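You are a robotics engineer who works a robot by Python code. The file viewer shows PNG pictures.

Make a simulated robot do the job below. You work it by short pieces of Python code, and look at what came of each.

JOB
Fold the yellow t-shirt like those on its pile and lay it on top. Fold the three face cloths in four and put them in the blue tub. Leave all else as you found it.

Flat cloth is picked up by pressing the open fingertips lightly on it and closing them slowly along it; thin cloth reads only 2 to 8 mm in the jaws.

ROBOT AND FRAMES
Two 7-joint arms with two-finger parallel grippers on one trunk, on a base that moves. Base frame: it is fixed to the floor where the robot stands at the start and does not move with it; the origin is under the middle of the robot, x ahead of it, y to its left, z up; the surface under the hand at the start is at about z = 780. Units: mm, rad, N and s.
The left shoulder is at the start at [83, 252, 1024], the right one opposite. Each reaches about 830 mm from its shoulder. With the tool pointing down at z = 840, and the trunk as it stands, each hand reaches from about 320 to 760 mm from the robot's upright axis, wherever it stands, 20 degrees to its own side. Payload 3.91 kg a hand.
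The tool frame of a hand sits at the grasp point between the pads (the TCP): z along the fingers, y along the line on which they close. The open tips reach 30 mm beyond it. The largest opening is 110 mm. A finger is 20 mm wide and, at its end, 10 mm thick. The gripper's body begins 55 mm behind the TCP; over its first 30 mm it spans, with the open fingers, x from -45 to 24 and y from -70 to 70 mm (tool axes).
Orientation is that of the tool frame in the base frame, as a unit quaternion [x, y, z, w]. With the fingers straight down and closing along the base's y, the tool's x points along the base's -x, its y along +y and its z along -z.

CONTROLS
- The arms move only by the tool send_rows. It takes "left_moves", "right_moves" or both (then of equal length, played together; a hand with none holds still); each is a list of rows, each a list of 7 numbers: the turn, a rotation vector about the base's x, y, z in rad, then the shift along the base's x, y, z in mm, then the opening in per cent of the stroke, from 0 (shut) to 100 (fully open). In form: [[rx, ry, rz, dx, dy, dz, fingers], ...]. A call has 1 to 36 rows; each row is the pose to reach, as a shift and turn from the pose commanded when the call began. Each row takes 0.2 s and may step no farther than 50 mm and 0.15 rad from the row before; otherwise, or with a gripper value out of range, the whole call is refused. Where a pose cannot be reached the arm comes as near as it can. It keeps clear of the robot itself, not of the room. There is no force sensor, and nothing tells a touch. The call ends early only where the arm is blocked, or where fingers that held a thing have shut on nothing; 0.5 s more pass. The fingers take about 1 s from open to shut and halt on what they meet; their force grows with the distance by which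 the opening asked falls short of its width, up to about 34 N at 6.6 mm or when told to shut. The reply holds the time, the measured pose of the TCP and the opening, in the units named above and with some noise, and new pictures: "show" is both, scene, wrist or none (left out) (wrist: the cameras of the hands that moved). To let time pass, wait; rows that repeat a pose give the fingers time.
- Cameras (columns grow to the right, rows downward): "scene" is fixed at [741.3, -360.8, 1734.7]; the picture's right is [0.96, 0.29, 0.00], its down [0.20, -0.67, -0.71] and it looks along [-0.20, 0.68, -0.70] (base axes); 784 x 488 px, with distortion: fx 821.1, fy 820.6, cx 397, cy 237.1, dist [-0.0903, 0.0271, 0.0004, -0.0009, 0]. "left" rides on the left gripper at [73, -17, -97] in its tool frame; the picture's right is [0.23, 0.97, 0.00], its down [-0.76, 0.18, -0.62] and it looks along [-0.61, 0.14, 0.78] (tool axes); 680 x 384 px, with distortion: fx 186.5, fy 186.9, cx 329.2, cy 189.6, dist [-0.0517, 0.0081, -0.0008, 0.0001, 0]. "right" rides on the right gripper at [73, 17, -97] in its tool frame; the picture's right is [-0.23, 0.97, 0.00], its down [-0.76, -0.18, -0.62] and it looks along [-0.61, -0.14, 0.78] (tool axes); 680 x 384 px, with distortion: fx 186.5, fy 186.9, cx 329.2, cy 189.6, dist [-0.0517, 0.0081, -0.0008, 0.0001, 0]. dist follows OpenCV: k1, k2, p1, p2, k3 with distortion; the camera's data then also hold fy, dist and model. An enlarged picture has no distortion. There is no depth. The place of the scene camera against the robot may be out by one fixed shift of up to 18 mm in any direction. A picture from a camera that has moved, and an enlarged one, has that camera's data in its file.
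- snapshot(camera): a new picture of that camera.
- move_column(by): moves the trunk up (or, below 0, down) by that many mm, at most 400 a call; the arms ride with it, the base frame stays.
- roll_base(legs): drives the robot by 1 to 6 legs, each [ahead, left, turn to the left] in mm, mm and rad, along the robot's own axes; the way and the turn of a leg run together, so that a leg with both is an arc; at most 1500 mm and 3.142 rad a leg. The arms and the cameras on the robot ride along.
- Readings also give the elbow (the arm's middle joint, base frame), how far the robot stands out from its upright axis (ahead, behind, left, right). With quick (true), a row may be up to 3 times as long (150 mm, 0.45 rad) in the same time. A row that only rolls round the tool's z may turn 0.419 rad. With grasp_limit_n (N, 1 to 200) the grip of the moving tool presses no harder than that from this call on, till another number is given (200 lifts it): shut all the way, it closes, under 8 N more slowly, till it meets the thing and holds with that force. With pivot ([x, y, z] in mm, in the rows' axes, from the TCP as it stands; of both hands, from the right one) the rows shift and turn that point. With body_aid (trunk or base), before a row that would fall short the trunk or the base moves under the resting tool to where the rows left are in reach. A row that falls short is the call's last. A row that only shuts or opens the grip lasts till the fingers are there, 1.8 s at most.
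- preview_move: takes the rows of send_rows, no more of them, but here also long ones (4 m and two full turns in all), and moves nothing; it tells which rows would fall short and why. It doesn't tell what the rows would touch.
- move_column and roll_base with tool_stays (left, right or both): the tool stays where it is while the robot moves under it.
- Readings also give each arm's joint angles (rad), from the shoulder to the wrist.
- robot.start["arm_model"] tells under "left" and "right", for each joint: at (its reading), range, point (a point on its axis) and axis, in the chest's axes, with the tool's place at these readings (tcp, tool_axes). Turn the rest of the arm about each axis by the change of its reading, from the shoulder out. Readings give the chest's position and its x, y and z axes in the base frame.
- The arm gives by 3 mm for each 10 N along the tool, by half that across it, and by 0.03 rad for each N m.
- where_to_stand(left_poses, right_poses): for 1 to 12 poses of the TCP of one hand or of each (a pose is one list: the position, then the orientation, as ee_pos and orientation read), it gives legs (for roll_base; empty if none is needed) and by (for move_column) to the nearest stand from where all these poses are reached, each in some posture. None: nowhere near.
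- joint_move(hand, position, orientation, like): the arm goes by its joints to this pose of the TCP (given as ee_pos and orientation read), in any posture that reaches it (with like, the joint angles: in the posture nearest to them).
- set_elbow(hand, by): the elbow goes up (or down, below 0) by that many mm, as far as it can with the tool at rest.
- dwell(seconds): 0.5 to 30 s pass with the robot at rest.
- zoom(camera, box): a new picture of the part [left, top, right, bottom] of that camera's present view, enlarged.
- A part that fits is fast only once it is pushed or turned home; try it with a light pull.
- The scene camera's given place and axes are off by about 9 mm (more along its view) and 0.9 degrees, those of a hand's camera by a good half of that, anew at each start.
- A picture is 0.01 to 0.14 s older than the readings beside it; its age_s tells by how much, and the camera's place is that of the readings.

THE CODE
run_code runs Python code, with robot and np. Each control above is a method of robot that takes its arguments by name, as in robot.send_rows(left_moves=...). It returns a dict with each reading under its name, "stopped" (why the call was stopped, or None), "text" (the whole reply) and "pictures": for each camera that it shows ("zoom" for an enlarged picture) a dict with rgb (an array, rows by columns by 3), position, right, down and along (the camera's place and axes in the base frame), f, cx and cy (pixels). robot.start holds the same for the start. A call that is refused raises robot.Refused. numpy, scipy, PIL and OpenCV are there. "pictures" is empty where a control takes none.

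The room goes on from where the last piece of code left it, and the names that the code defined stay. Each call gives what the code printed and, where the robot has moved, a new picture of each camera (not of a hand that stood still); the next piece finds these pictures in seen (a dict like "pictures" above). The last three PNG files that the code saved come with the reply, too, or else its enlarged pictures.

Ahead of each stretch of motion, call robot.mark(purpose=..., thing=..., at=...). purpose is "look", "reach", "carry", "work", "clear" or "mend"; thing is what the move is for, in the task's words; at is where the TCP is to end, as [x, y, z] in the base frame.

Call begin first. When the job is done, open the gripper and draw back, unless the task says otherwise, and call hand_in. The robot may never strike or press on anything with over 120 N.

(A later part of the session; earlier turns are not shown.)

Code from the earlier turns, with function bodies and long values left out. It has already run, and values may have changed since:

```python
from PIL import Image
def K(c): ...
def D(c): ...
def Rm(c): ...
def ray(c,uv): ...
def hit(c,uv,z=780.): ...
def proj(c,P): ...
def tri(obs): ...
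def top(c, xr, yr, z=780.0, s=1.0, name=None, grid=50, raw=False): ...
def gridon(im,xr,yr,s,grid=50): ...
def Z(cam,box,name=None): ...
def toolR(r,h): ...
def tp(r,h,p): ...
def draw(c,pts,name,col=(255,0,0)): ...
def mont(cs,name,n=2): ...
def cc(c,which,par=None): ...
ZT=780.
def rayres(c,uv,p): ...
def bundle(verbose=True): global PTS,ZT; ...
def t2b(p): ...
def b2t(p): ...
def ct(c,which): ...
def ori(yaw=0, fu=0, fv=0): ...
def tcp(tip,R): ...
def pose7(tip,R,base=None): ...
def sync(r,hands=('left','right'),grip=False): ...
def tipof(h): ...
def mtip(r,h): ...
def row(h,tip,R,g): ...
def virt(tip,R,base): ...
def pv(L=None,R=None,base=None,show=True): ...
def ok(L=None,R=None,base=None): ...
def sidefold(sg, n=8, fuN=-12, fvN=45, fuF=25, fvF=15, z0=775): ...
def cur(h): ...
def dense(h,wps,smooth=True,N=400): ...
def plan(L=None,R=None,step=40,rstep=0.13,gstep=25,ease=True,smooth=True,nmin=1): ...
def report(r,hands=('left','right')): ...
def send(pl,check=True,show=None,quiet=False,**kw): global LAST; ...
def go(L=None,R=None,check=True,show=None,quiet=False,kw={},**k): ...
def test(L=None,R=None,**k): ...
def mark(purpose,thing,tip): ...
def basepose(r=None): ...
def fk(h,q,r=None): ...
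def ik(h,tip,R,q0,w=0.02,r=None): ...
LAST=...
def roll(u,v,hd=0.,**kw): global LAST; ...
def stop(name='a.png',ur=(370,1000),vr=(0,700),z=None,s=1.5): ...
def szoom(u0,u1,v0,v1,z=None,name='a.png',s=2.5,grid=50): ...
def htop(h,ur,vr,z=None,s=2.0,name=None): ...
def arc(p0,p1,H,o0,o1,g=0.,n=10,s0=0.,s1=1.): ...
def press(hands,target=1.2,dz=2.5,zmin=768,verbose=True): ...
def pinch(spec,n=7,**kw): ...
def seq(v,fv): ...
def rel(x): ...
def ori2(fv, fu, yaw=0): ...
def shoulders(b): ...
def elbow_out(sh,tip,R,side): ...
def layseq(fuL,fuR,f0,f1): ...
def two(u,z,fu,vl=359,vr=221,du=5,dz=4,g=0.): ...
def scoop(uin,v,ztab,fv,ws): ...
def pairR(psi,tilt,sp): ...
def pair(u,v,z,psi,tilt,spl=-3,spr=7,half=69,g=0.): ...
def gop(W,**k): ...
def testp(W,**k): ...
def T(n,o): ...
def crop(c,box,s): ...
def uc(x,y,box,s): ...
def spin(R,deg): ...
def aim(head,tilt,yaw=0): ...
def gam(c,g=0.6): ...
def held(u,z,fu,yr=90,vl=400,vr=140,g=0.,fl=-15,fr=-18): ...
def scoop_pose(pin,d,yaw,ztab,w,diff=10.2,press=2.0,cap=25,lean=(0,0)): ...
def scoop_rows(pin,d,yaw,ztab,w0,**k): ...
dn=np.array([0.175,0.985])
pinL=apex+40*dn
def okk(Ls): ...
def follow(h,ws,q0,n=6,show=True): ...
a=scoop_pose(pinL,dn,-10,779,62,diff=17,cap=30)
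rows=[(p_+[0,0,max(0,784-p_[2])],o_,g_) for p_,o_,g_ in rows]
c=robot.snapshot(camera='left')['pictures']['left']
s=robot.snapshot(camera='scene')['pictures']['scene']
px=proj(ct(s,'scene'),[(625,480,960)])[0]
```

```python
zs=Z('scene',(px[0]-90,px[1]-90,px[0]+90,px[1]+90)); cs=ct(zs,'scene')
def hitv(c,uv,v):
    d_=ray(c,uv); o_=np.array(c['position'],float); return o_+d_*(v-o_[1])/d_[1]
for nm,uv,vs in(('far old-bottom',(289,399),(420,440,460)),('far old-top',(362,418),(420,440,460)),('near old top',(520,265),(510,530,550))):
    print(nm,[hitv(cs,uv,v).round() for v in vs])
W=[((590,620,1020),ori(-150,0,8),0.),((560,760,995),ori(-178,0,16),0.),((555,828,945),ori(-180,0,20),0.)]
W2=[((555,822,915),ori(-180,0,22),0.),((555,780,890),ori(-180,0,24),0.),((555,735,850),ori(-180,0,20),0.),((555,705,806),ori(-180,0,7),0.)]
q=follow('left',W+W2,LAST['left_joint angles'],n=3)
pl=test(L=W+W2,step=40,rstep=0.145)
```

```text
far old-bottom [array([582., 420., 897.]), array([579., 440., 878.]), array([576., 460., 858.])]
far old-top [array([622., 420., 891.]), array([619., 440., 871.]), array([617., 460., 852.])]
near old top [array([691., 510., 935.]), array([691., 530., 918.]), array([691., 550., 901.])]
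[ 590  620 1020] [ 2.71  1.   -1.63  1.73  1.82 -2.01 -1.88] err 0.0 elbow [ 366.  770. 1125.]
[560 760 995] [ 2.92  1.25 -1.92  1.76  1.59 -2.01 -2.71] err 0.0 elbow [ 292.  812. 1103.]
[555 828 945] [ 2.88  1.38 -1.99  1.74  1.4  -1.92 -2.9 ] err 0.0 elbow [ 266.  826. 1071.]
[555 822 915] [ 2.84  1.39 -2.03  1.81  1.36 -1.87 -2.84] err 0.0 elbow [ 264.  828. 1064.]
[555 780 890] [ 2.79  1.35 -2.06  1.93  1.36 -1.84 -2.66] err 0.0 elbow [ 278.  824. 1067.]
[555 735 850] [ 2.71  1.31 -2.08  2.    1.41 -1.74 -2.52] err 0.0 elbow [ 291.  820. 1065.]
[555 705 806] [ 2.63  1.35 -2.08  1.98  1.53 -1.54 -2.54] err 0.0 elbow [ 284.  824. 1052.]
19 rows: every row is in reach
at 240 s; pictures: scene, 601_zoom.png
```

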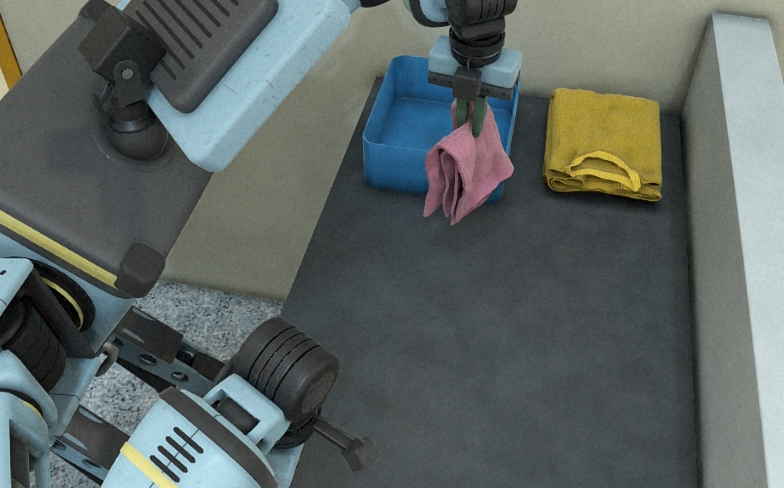

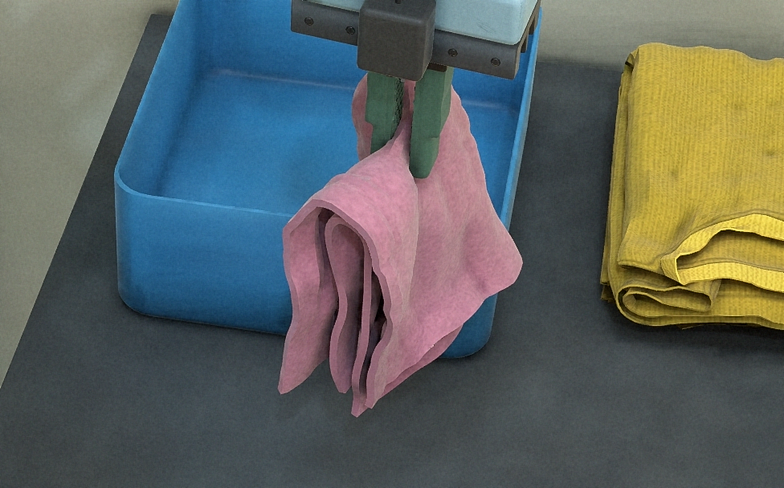

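```python
W=[((590,482,1005),ori(-50,0,-4),0.),((556,505,980),ori(0,0,-12),0.)]
W2=[((555,555,960),ori(0,0,-15),0.),((555,605,932),ori(0,0,-18),0.),((555,650,893),ori(0,0,-18),0.)]
W3=[((555,698,843),ori(0,0,-14),0.),((555,740,815),ori(0,0,-7),0.),((555,778,806),ori(0,0,0),0.)]
q=follow('left',W+W2+W3,LAST['left_joint angles'],n=3)
pl=test(L=W+W2+W3,step=28,rstep=0.145)
mark('carry','pink face cloth',(555,778,806))
go(L=W+W2,step=26,rstep=0.145)
Z('scene',(350,30,540,230),'a.png')
```

```text
[ 590  482 1005] [ 2.67  0.83 -1.6   1.8   2.02 -1.76  0.14] err 0.0 elbow [ 408.  731. 1138.]
[556 505 980] [ 2.71  1.03 -1.68  1.97  2.08 -1.61  0.96] err 0.0 elbow [ 360.  776. 1119.]
[555 555 960] [ 2.68  1.18 -1.7   1.96  2.06 -1.62  0.82] err 0.0 elbow [ 326.  802. 1092.]
[555 605 932] [ 2.63  1.31 -1.73  1.92  2.03 -1.61  0.64] err 0.0 elbow [ 294.  819. 1067.]
[555 650 893] [ 2.57  1.4  -1.77  1.87  1.97 -1.59  0.49] err 0.0 elbow [ 271.  828. 1050.]
[555 698 843] [ 2.51  1.45 -1.83  1.82  1.86 -1.54  0.36] err 0.0 elbow [ 258.  831. 1037.]
[555 740 815] [ 2.48  1.46 -1.87  1.79  1.72 -1.53  0.31] err 0.0 elbow [ 253.  832. 1033.]
[555 778 806] [ 2.47  1.47 -1.88  1.76  1.6  -1.55  0.28] err 0.0 elbow [ 251.  833. 1031.]
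25 rows: every row is in reach
left tip [555.3 650.5 892. ] err [ 0.3  0.5 -1. ] rot [ 0.2  0.  -0.1] grip 8.8 elbow [ 273.  827. 1042.] q [ 2.44  1.4  -1.62  1.87  1.96 -1.61  0.5 ]
at 244 s; pictures: scene, left, a.png
```

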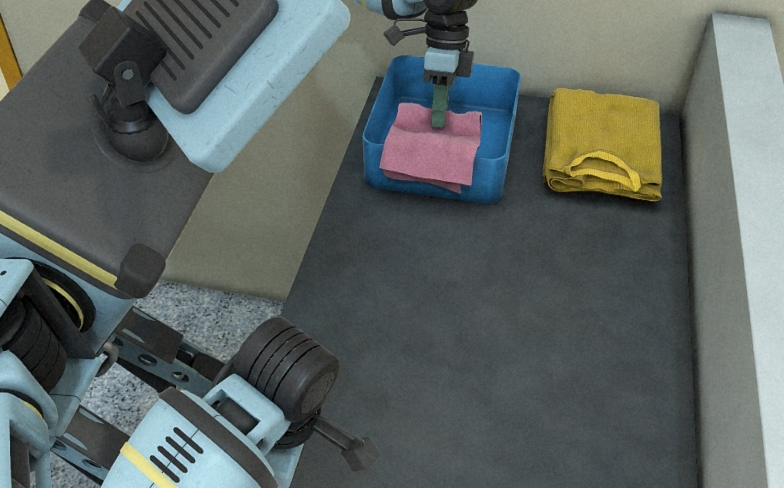

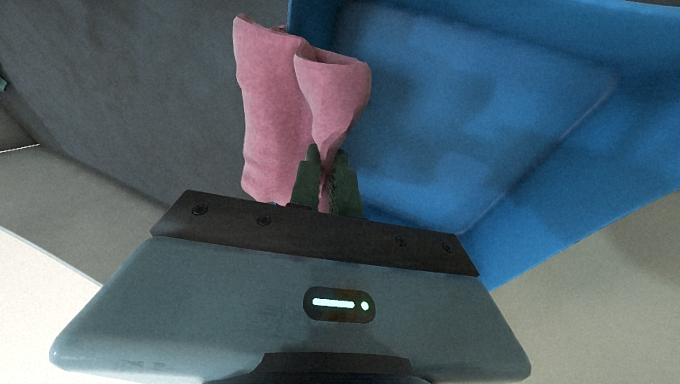

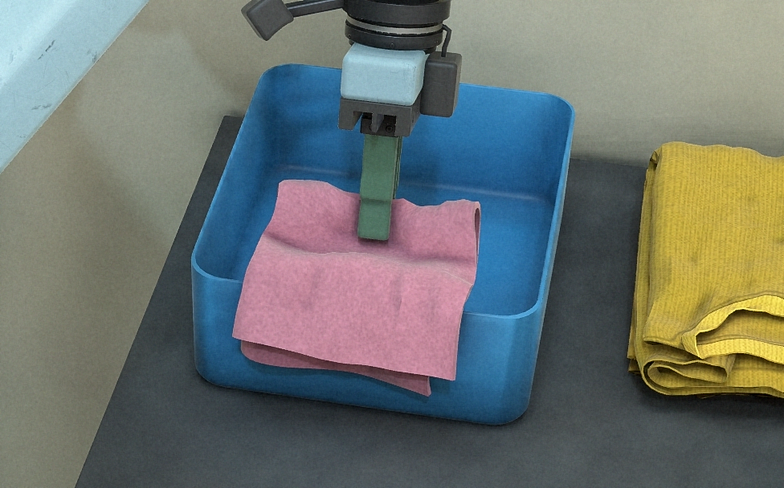

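```python
W3=[((557,698,846),ori(0,0,-13),0.),((560,738,820),ori(0,0,-6),0.),((562,772,810),ori(0,0,0),0.)]
go(L=W3,step=20)
Z('scene',(350,30,540,230),'a.png')
i2=htop('left',(420,700),(560,900),z=ZT+18,s=2.5,name='b.png')
```

```text
left tip [562.6 771.6 810.1] err [ 0.6 -0.4  0.1] rot [-0.2 -0.1 -0.3] grip 8.7 elbow [ 259.  831. 1029.] q [ 2.34  1.45 -1.73  1.75  1.6  -1.57  0.29]
at 247 s; pictures: scene, left, a.png, b.png
```

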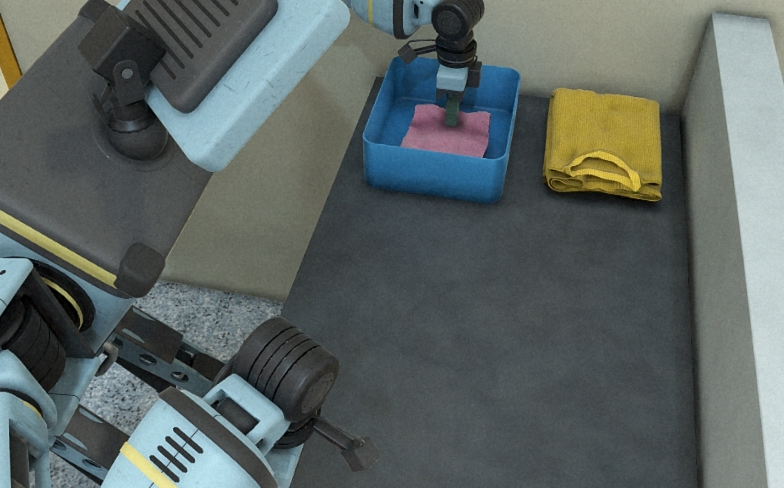

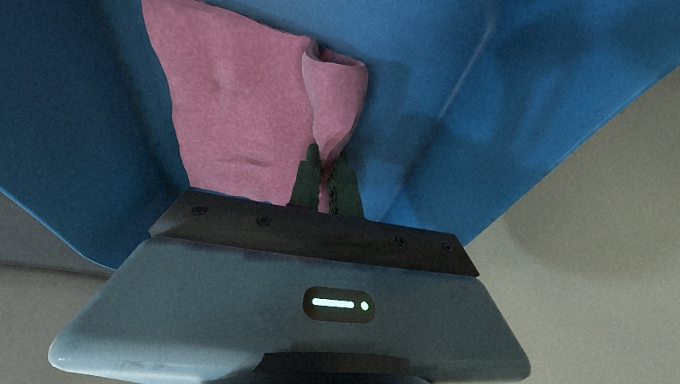

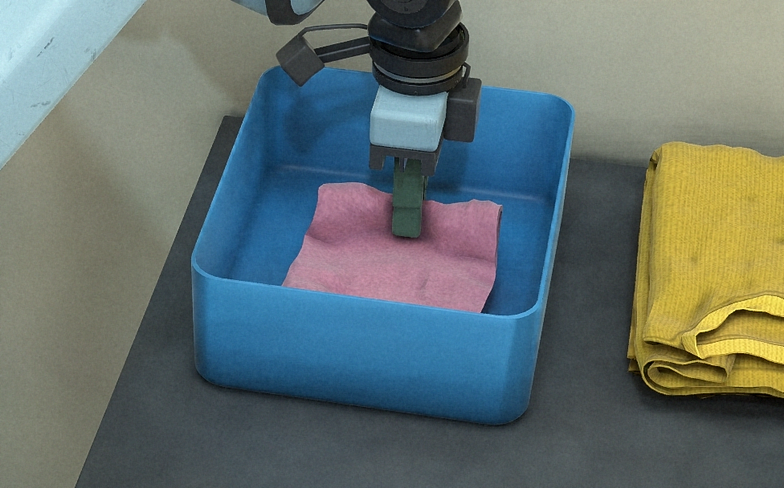

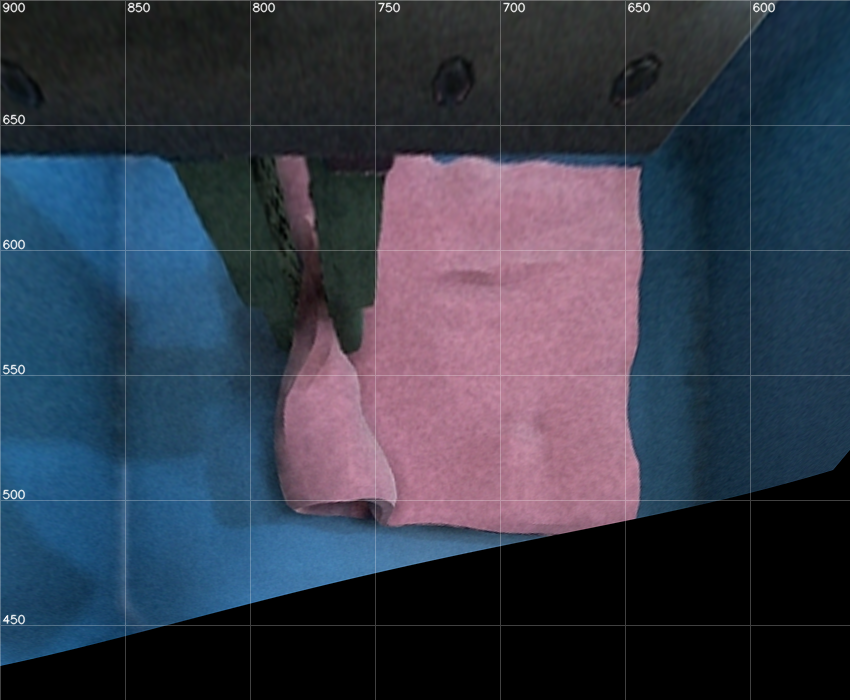

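```python
mark('clear','pink face cloth',(562,790,900))
w=[((562,779,810),ori(0,0,2),28.),((562,790,811),ori(0,0,5),46.),((562,800,815),ori(0,0,8),52.),((562,806,830),ori(0,0,9),52.),((562,803,860),ori(0,0,9),52.),((562,790,895),ori(0,0,7),52.)]
send({'left':[(np.array(a_,float),b_,c_) for a_,b_,c_ in w]})
Z('scene',(350,30,540,230),'a.png')
i2=htop('left',(420,700),(560,900),z=ZT+22,s=2.5,name='b.png')
```

```text
left tip [562.1 790.  896.1] err [ 0.1 -0.   1.1] rot [ 0.2 -0.2 -0.2] grip 51.7 elbow [ 267.  829. 1047.] q [ 2.47  1.41 -1.64  1.74  1.53 -1.82  0.29]
at 249 s; pictures: scene, left, a.png, b.png
```

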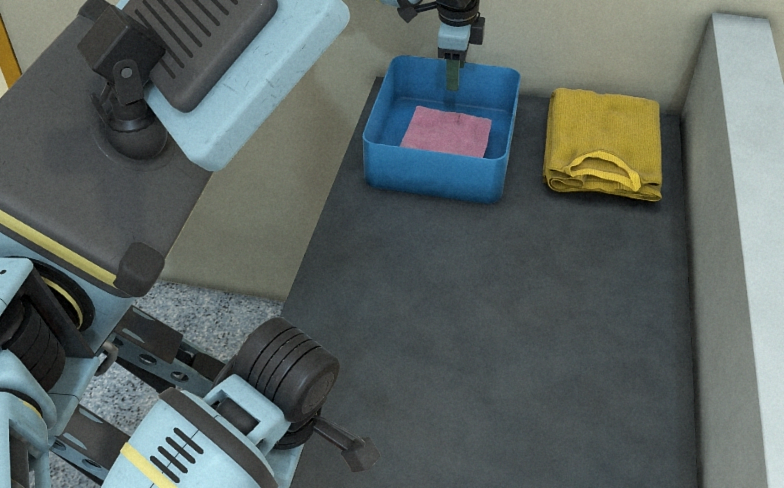

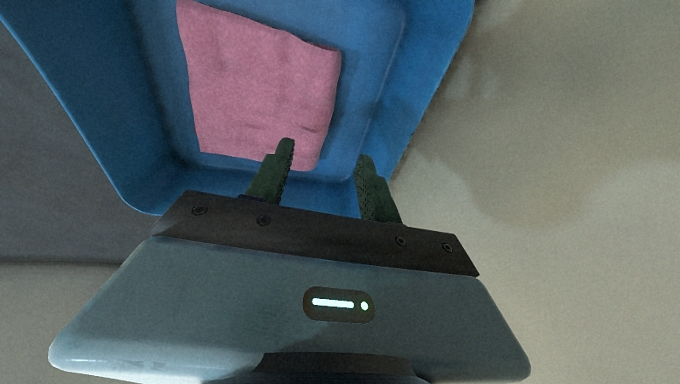

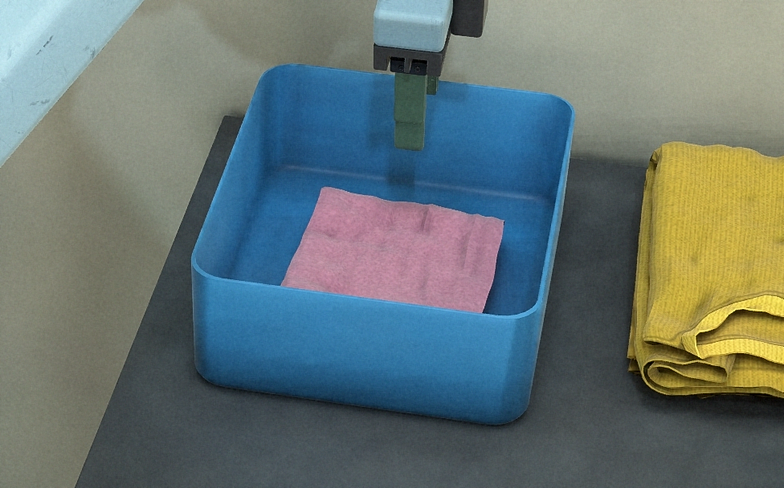

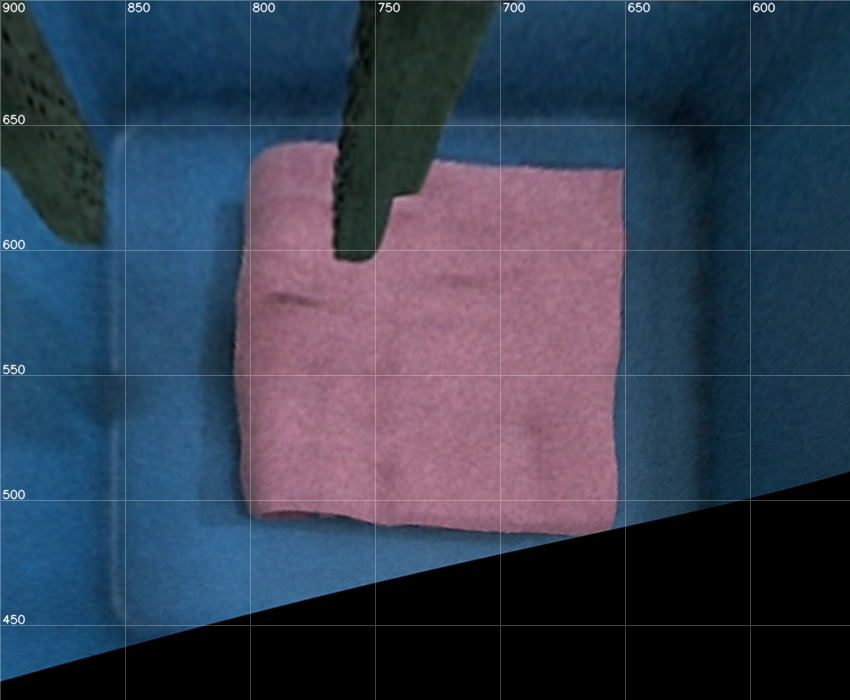

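```python
zo1=Z('right',(290,0,550,180),'a.png'); zo2=Z('right',(300,95,390,175),'b.png')
```

```text
at 249 s; pictures: a.png, b.png
```

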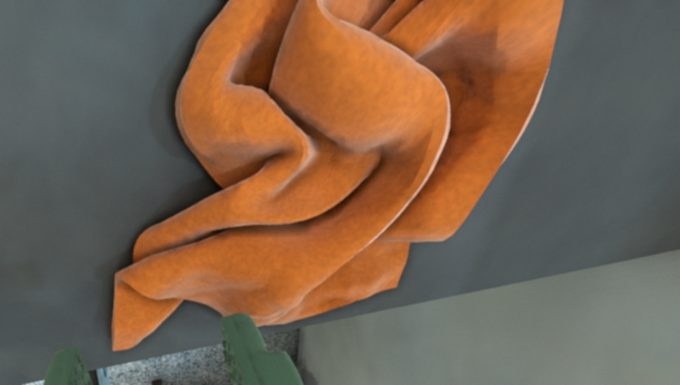

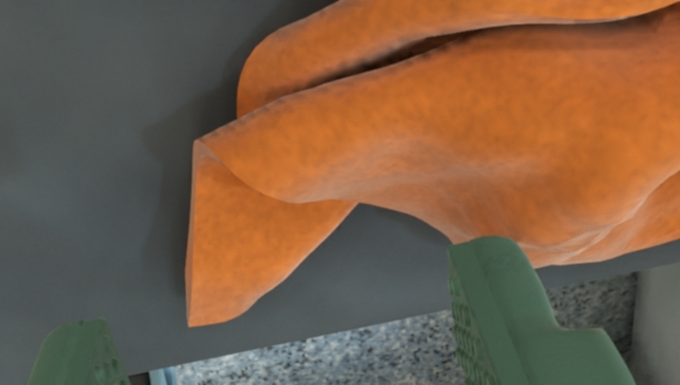

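```python
co1=ct(zo2,'right')
mark('reach','orange face cloth',(420,5,830))
go(L=[((585,735,965),ori(-5,6,2),50.),((650,600,1005),aim(-30,25),45.),((700,510,1010),aim(-40,42),45.)],
   R=[((520,-28,915),ori(188,-7,0),50.),((545,-22,900),ori(210,-3,0),50.),((555,-18,885),ori(230,0,0),50.)],step=42)
roll(-3,250,0.009)
zo3=Z('right',(200,40,480,240),'a.png'); htop('right',(350,650),(-300,100),z=ZT+12,s=2,name='b.png')
```

```text
left tip [ 700.   509.  1009.8] err [ 0.  -1.  -0.2] rot [-0.1 -0.1  0. ] grip 45.8 elbow [ 360.  788. 1075.] q [ 2.47  1.09 -1.47  1.85  1.74 -1.14  0.09]
right tip [555.  -18.6 884.7] err [-0.  -0.6 -0.3] rot [-0.2 -0.3 -0. ] grip 52.1 elbow [ 390. -272. 1044.] q [ 2.27  1.05 -1.41  2.12 -1.41  1.75  0.22]
base [-2.6600e+00  2.4822e+02  1.3000e-02] None [620.0, 320.0, 610.0, 590.0]
left tip [ 586.2  509.9 1009.8] err [0. 0. 0.] rot [0. 0. 0.] grip 45.8 elbow [ 245.  788. 1075.] q [ 2.47  1.1  -1.47  1.85  1.74 -1.14  0.09]
right tip [442.1 -18.5 884.8] err [ 0. -0.  0.] rot [0. 0. 0.] grip 52.1 elbow [ 279. -273. 1044.] q [ 2.27  1.05 -1.41  2.12 -1.4   1.76  0.23]
at 253 s; pictures: scene, right, left, a.png, b.png
```

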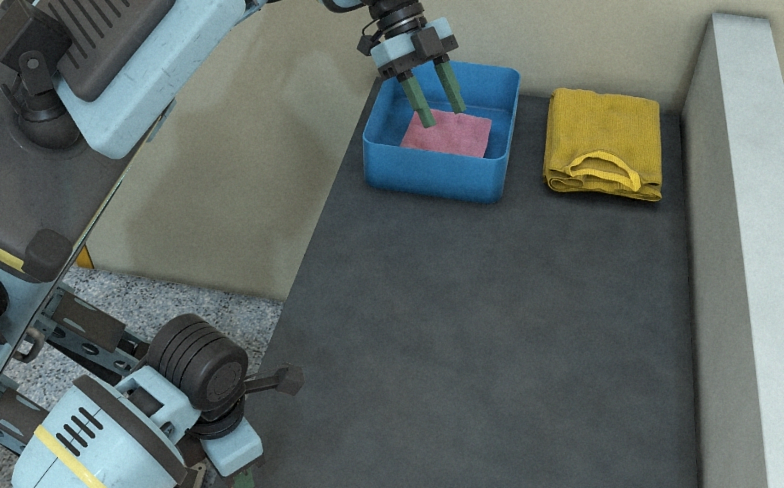

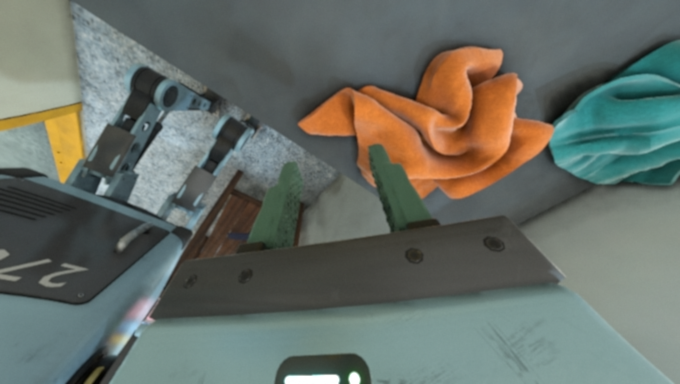

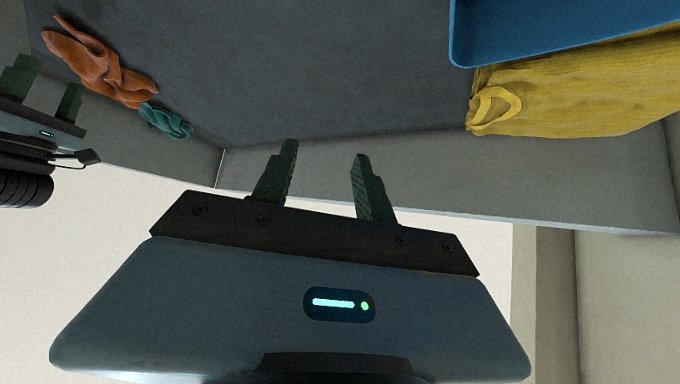

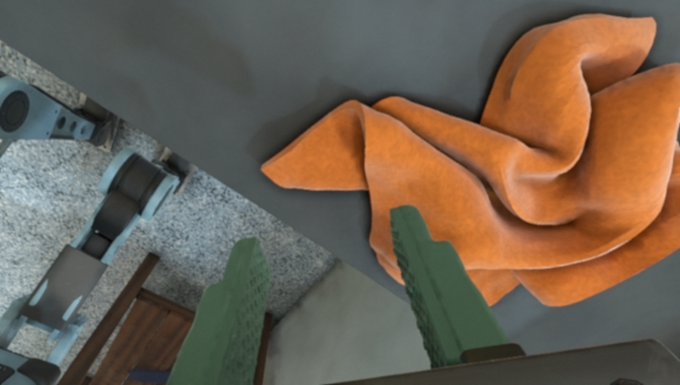

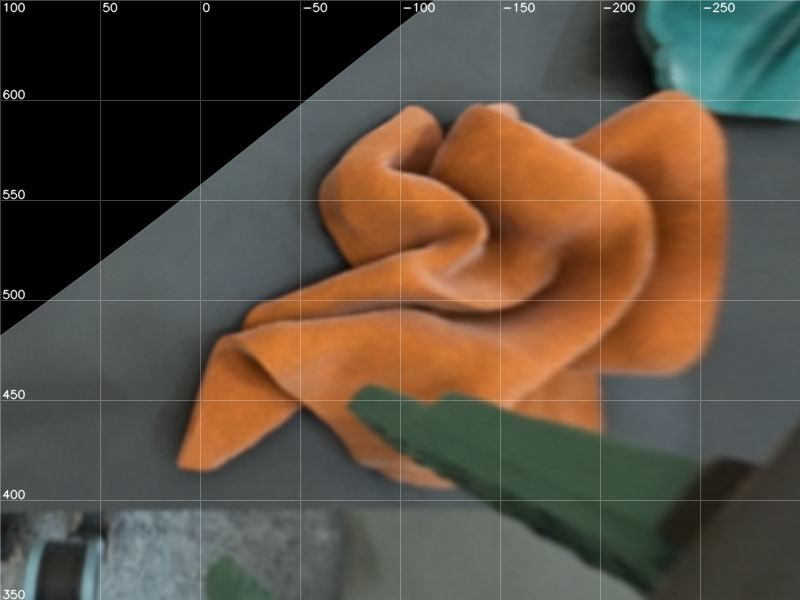

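```python
co2=ct(zo3,'right')
T('corner',[(co1,(188,325)),(co2,(262,168))]); T('bend',[(co1,(240,315)),(co2,(283,187))]); T('cusp',[(co1,(195,140)),(co2,(357,101))]); T('crotch',[(co1,(358,203)),(co2,(367,190))])
z=Z('left',(25,0,125,90)); Image.fromarray(gam(z,0.6)['rgb']).save('a.png'); Z('right',(285,75,385,150),'b.png')
```

```text
corner [423.  11. 802.] [0.4, 0.4]
bend [419.  -6. 798.] [0.7, 0.7]
cusp [484.  -9. 805.] [0.9, 0.9]
crotch [449. -49. 796.] [0.8, 0.8]
at 253 s; pictures: a.png, b.png
```

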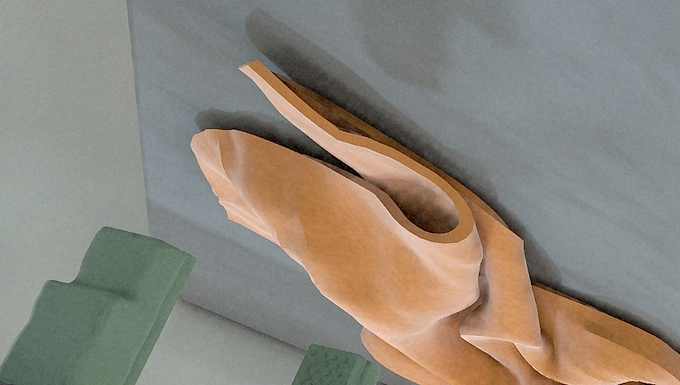

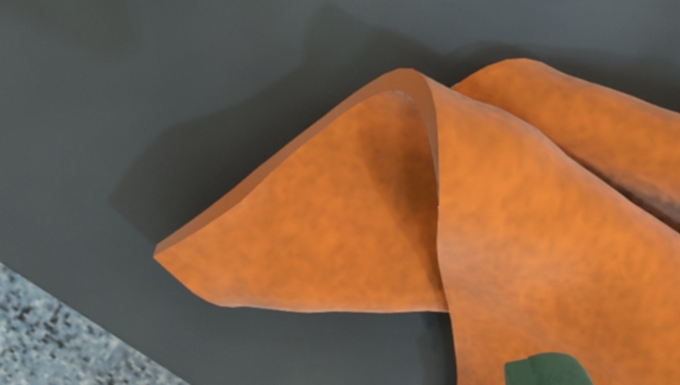

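```python
e_=np.array([0.95,-0.31]); dO=np.array([-0.31,-0.95]); pinO=np.array([423,11.])+15*e_+21*dO
so=scoop_pose(pinO,dO,162,784,36,diff=40,cap=36,press=0.5); print(pinO,so[0])
mark('reach','orange face cloth',so[0])
pre=so[0]-38*so[1][:,2]
go(R=[((442,5,872),ori(195,-5,-15),42.),(pre,so[1],36.)],step=30,rstep=0.145)
z=Z('right',(250,70,430,220),'a.png'); z2=Z('left',(25,0,125,90)); Image.fromarray(gam(z2,0.6)['rgb']).save('b.png')
```

```text
[430.74 -13.6 ] [4.35257478e+02 2.43884717e-01 7.97019061e+02]
right tip [441.8  21.  828.2] err [-0.4 -0.5  0.4] rot [-0.2 -0.  -0.1] grip 35.1 elbow [ 381. -126. 1113.] q [ 2.52  0.48 -2.04  1.9  -1.32  1.82  1.63]
at 256 s; pictures: scene, right, a.png, b.png
```

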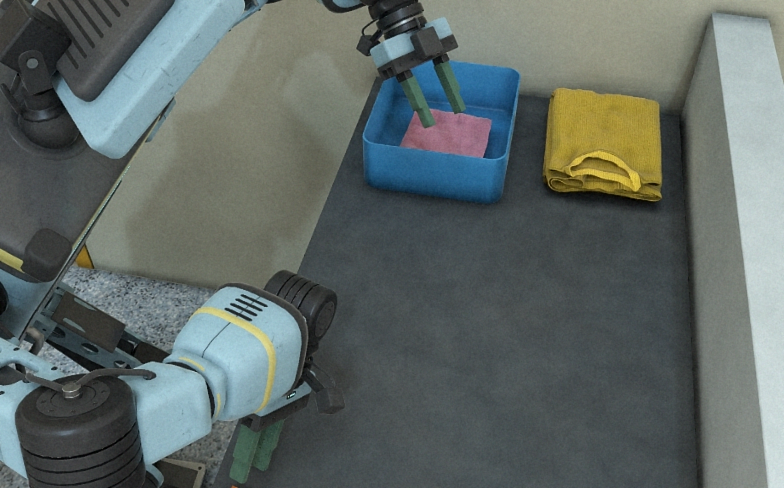

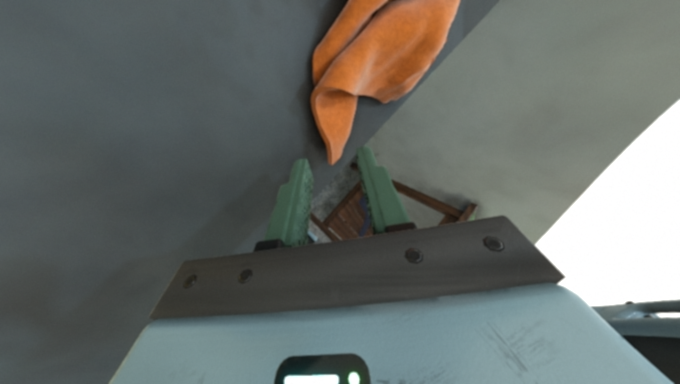

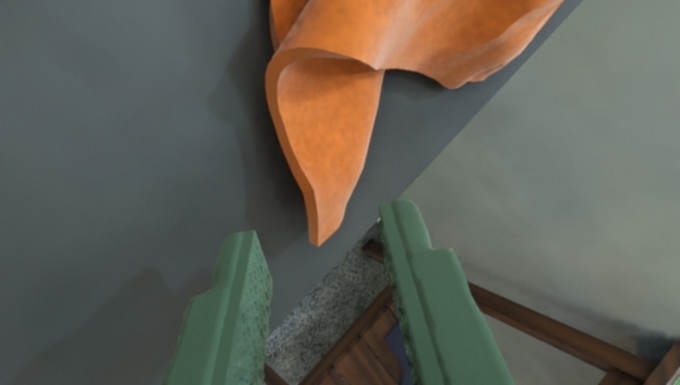

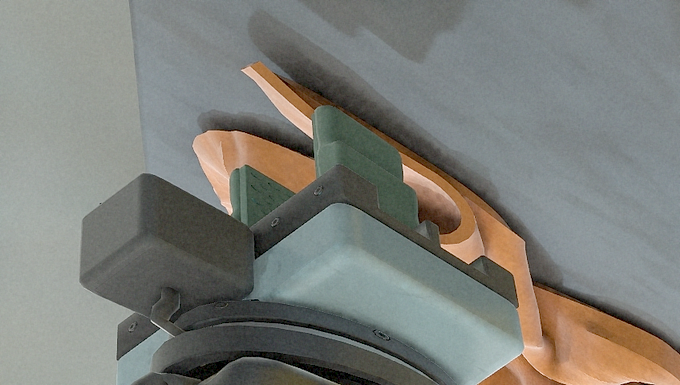

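```python
co3=ct(z,'right')
p,e=tri([(co1,(188,325)),(co2,(262,168)),(co3,(316,246))]); print(p.round(1),e,'tool',(so[1].T@(p-so[0])).round(1))
p2,e=tri([(co1,(240,315)),(co2,(283,187)),(co3,(343,222))]); print(p2.round(1),e,'tool',(so[1].T@(p2-so[0])).round(1))
go(R=[(so[0],so[1],36.)],step=20)
z=Z('right',(250,70,430,220),'a.png')
```

```text
[421.8  11.6 800.9] [0.4, 1.0, 1.1] tool [-16.3  -3.2  -7. ]
[417.7  -4.9 796.3] [0.9, 1.6, 1.9] tool [-15.1   7.9   6.6]
right tip [434.5   1.5 799. ] err [-0.8  1.2  1.9] rot [ 0.3  0.  -0. ] grip 34.8 elbow [ 377. -144. 1097.] q [ 2.48  0.53 -2.08  1.94 -1.4   1.78  1.64]
at 257 s; pictures: scene, right, a.png
```

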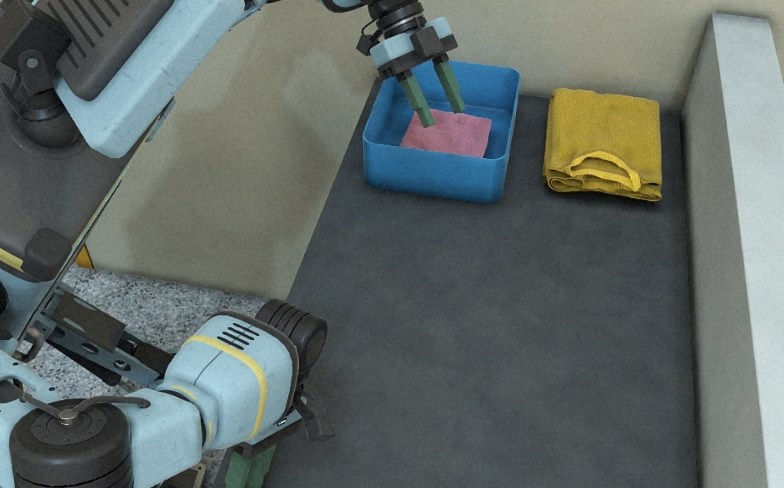

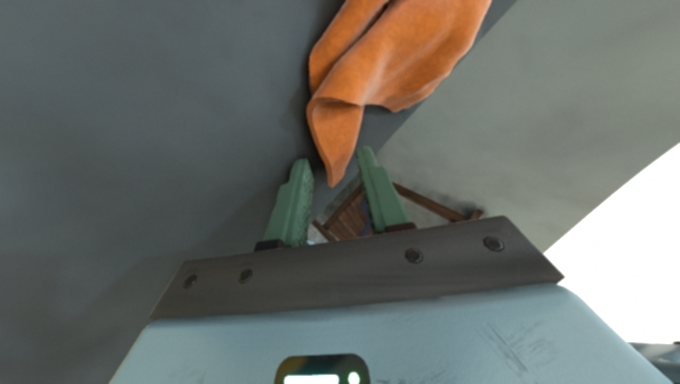

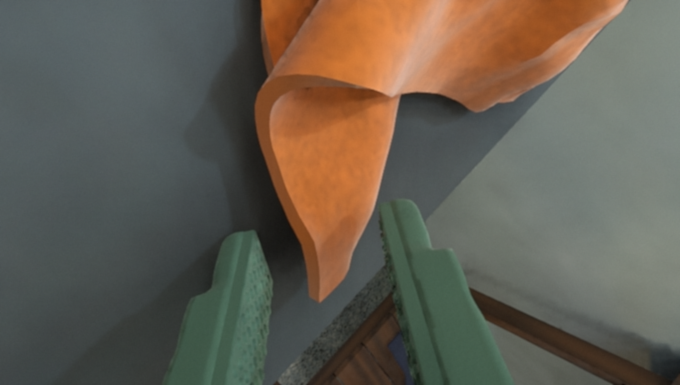

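```python
pinO2=pinO-5*e_
rows=scoop_rows(pinO2,dO,162,785,36,diff=40,cap=36,press=0.8)
send({'right':rows},check=False)
z=Z('right',(250,70,430,220),'a.png')
```

```text
right tip [426.5  -8.1 790.5] err [-0.9 -0.3  0.2] rot [0.  0.1 0.2] grip 3.1 elbow [ 374. -151. 1093.] q [ 2.47  0.56 -2.1   1.98 -1.42  1.77  1.65]
at 264 s; pictures: scene, right, a.png
```

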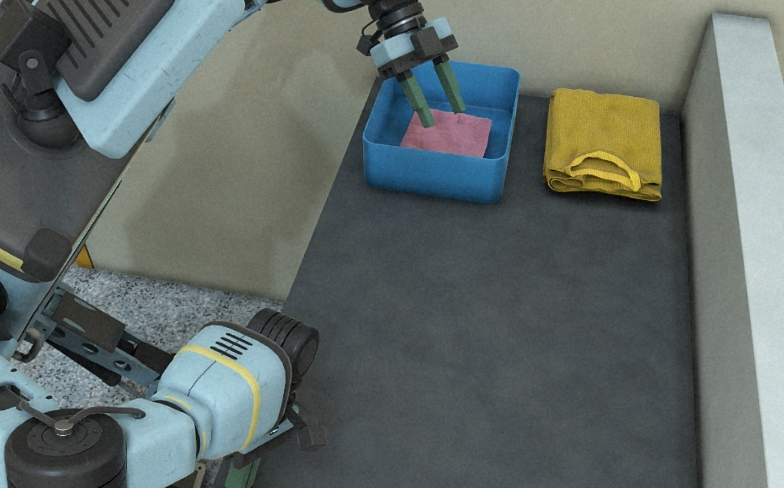

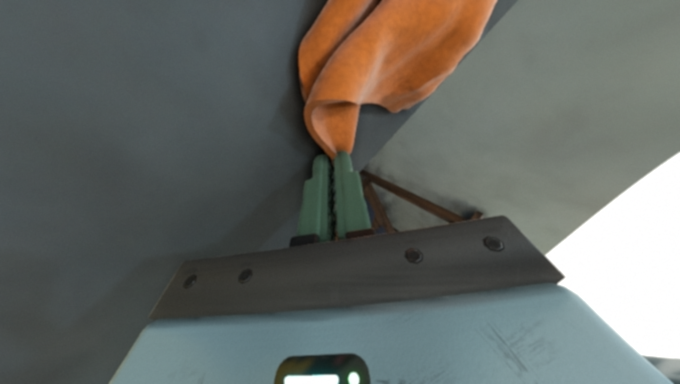

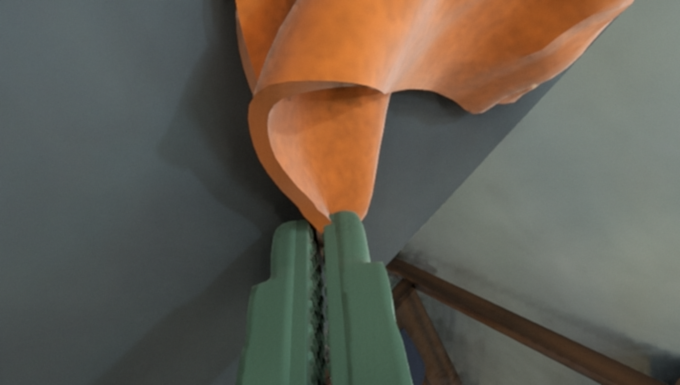

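```python
W=[((436,10,850),ori(168,-6,-24),0.),((480,70,970),ori(190,8,0),0.),((545,140,1110),aim(40,25,180),0.),((580,190,1225),aim(55,47,180),0.)]
q=follow('right',W,LAST['right_joint angles'],n=4)
pl=test(R=W,step=35)
```

```text
[436  10 850] [ 2.58  0.66 -1.97  2.04 -1.35  1.74  1.5 ] err 0.0 elbow [ 349. -180. 1122.]
[480  70 970] [ 2.7   0.76 -1.68  1.96 -1.26  1.61  1.03] err 0.0 elbow [ 317. -206. 1148.]
[ 545  140 1110] [ 2.75  0.6  -1.48  1.59 -1.24  1.55  0.4 ] err 0.0 elbow [ 331. -161. 1181.]
[ 580  190 1225] [ 2.73  0.52 -1.3   1.34 -1.2   1.36  0.06] err 0.0 elbow [ 340. -138. 1188.]
16 rows: every row is in reach
at 264 s; pictures: scene
```

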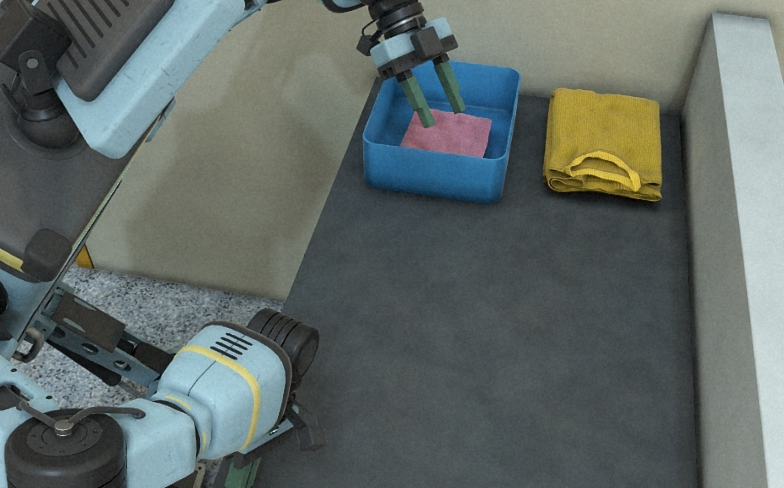

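```python
mark('work','orange face cloth',(580,190,1225))
W=[((436,10,850),ori(168,-6,-24),0.),((480,70,970),ori(190,8,0),0.),((545,140,1110),aim(45,18,180),0.),((580,190,1225),aim(60,33,190),0.)]
Lc=cur('left')
go(L=[Lc,((575,495,1005),aim(-44,48),45.),((555,460,995),aim(-50,57),45.),((535,420,985),aim(-55,62),45.)],R=W,step=34)
```

```text
left tip [534.8 419.7 984.7] err [-0.2 -0.3 -0.3] rot [-0.1  0.1 -0.1] grip 45.8 elbow [ 220.  805. 1037.] q [ 2.25  1.21 -1.44  2.14  1.75 -0.64 -0.04]
right tip [ 579.9  190.  1225.4] err [-0.1  0.   0.4] rot [-0.2  0.3  0.2] grip 3.1 elbow [ 350.  -75. 1210.] q [ 2.77  0.32 -1.28  1.   -1.19  1.69 -0.3 ]
at 268 s; pictures: scene, right, left
```

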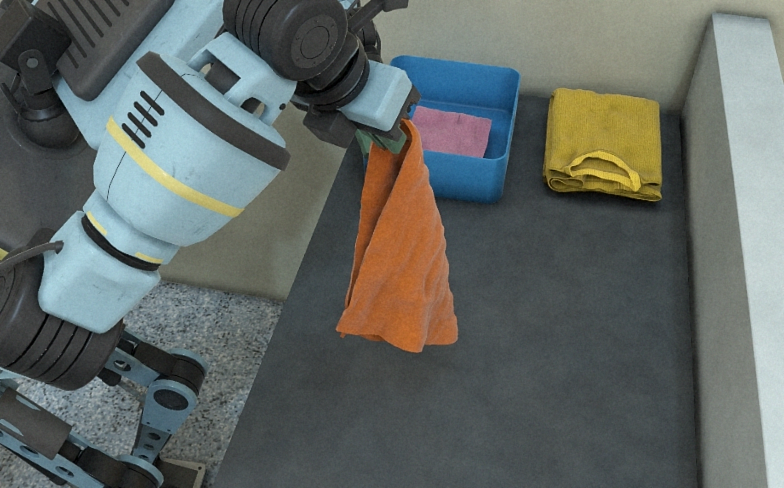

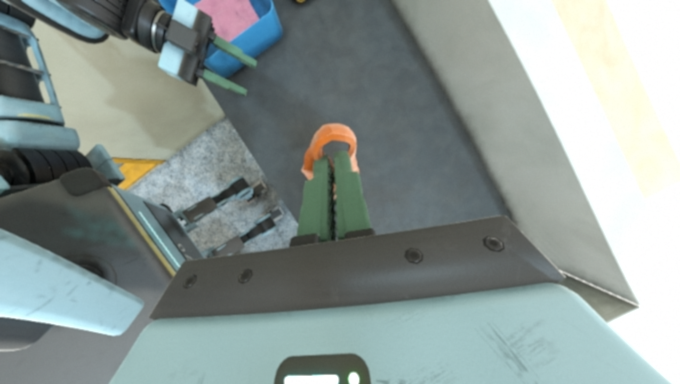

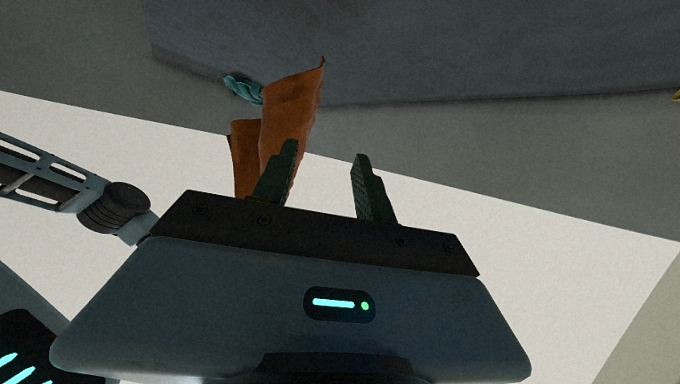

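```python
zs=Z('scene',(290,100,520,380),'a.png'); zl=Z('left',(190,40,370,210)); Image.fromarray(gam(zl,0.55)['rgb']).save('b.png'); zs2=Z('scene',(320,270,470,370),'c.png')
```

```text
at 272 s; pictures: a.png, b.png, c.png
```

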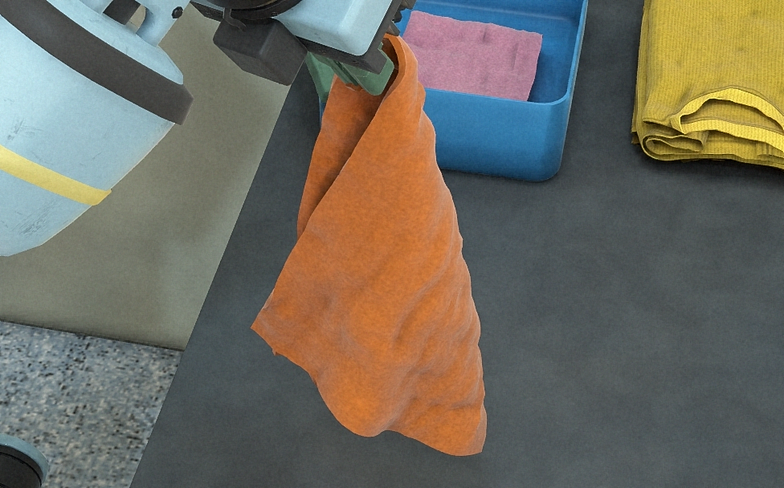

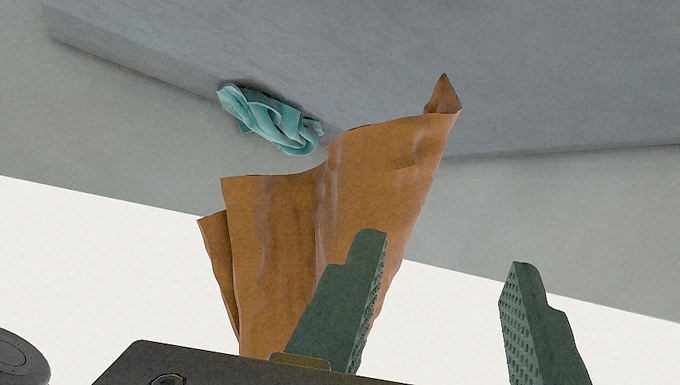

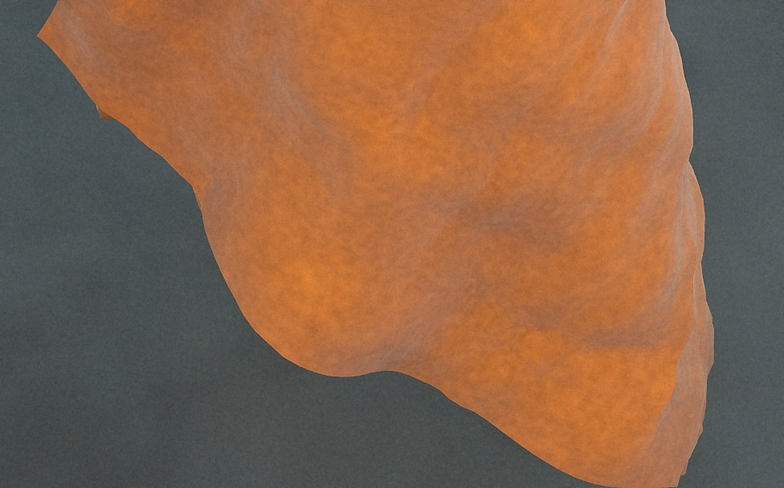

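```python
cs=ct(zs,'scene'); cl=ct(zl,'left')
T('A',[(cs,(252,327)),(cl,(197,220))]); T('B?',[(cs,(275,352)),(cl,(221,178))]); T('bottom?',[(cs,(481,453)),(cl,(443,73))])
z=Z('right',(270,100,400,200),'a.png'); z2=Z('scene',(340,100,440,190),'b.png')
```

```text
A [496. 187. 988.] [3.1, 3.1]
B? [507. 195. 956.] [3.9, 3.9]
bottom? [654. 230. 830.] [4.2, 4.2]
at 274 s; pictures: a.png, b.png
```

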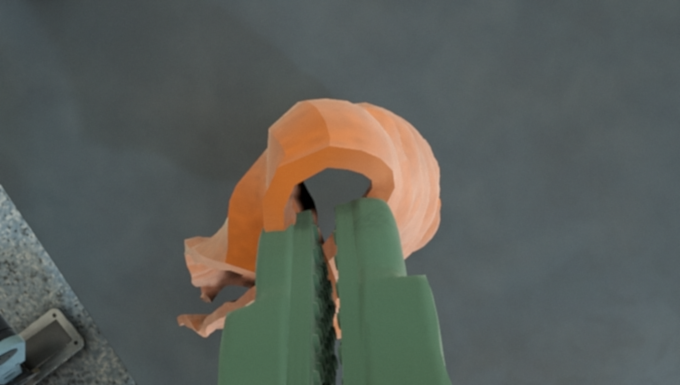

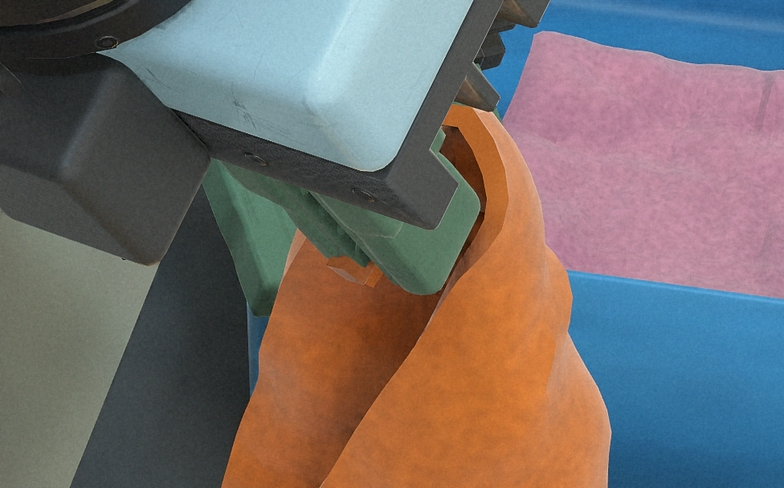

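```python
W=[((580,190,1228),aim(48,36,245),0.),((580,190,1230),aim(36,41,302),0.),((580,190,1230),aim(25,45,358),0.)]
q=follow('right',W,LAST['right_joint angles'],n=4)
go(R=W,rstep=0.145)
robot.dwell(seconds=1.0)
zs=Z('scene',(290,100,520,380),'a.png'); zl=Z('left',(190,40,370,210)); Image.fromarray(gam(zl,0.55)['rgb']).save('b.png')
```

```text
[ 580  190 1228] [ 2.75  0.37 -1.24  1.16 -1.31  1.63 -0.99] err 0.0 elbow [ 350.  -91. 1205.]
[ 580  190 1230] [ 2.75  0.41 -1.23  1.32 -1.45  1.57 -1.7 ] err 0.0 elbow [ 346. -105. 1202.]
[ 580  190 1230] [ 2.78  0.42 -1.27  1.43 -1.57  1.55 -2.43] err 0.0 elbow [ 342. -108. 1207.]
right tip [ 579.7  190.  1230.1] err [-0.3  0.   0.1] rot [-0.3  0.   0.1] grip 3.1 elbow [ 348. -104. 1199.] q [ 2.74  0.41 -1.21  1.42 -1.61  1.6  -2.44]
at 280 s; pictures: scene, right, a.png, b.png
```

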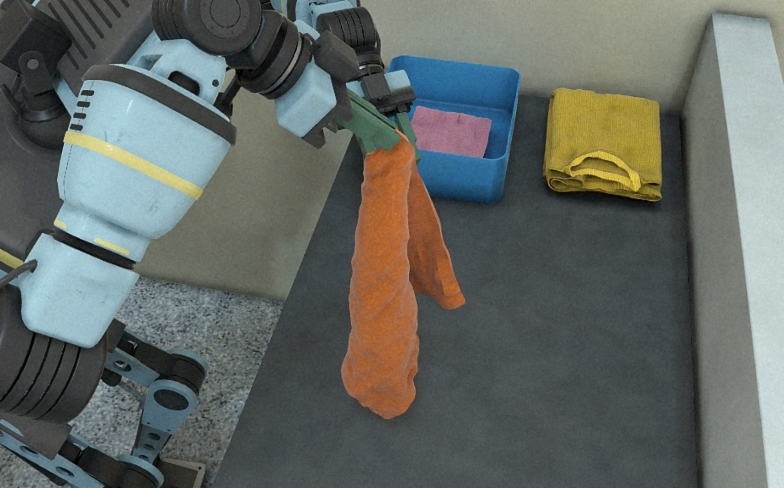

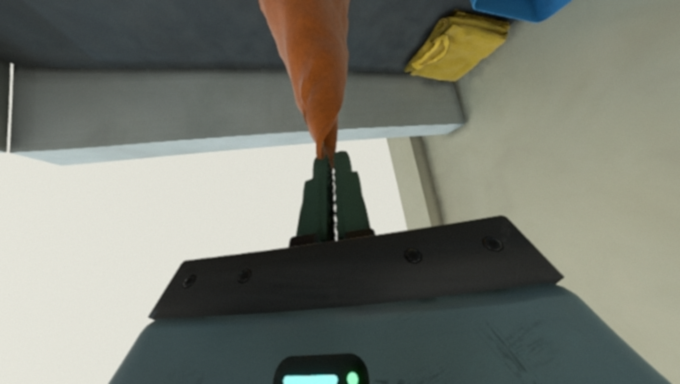

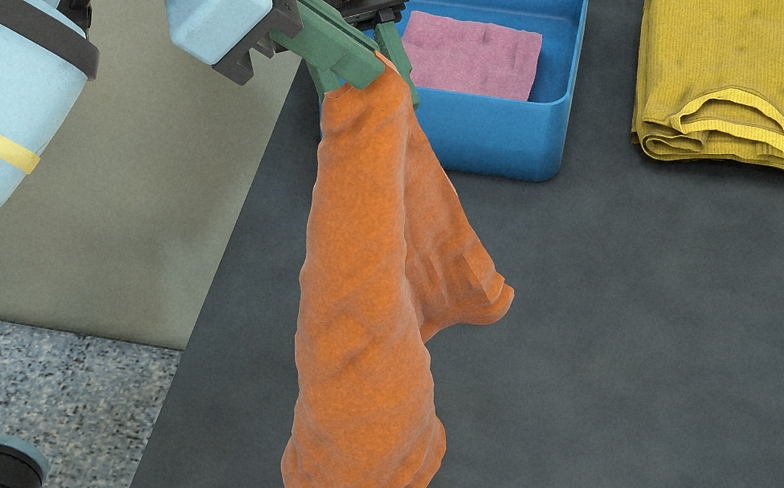

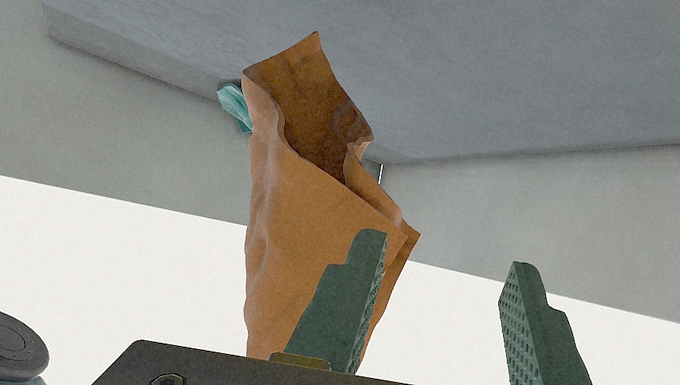

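```python
zs=Z('scene',(395,230,495,330),'a.png'); zl=Z('left',(255,70,325,150)); Image.fromarray(gam(zl,0.55)['rgb']).save('b.png'); z2=Z('scene',(340,100,440,190),'c.png')
```

```text
at 284 s; pictures: a.png, b.png, c.png
```

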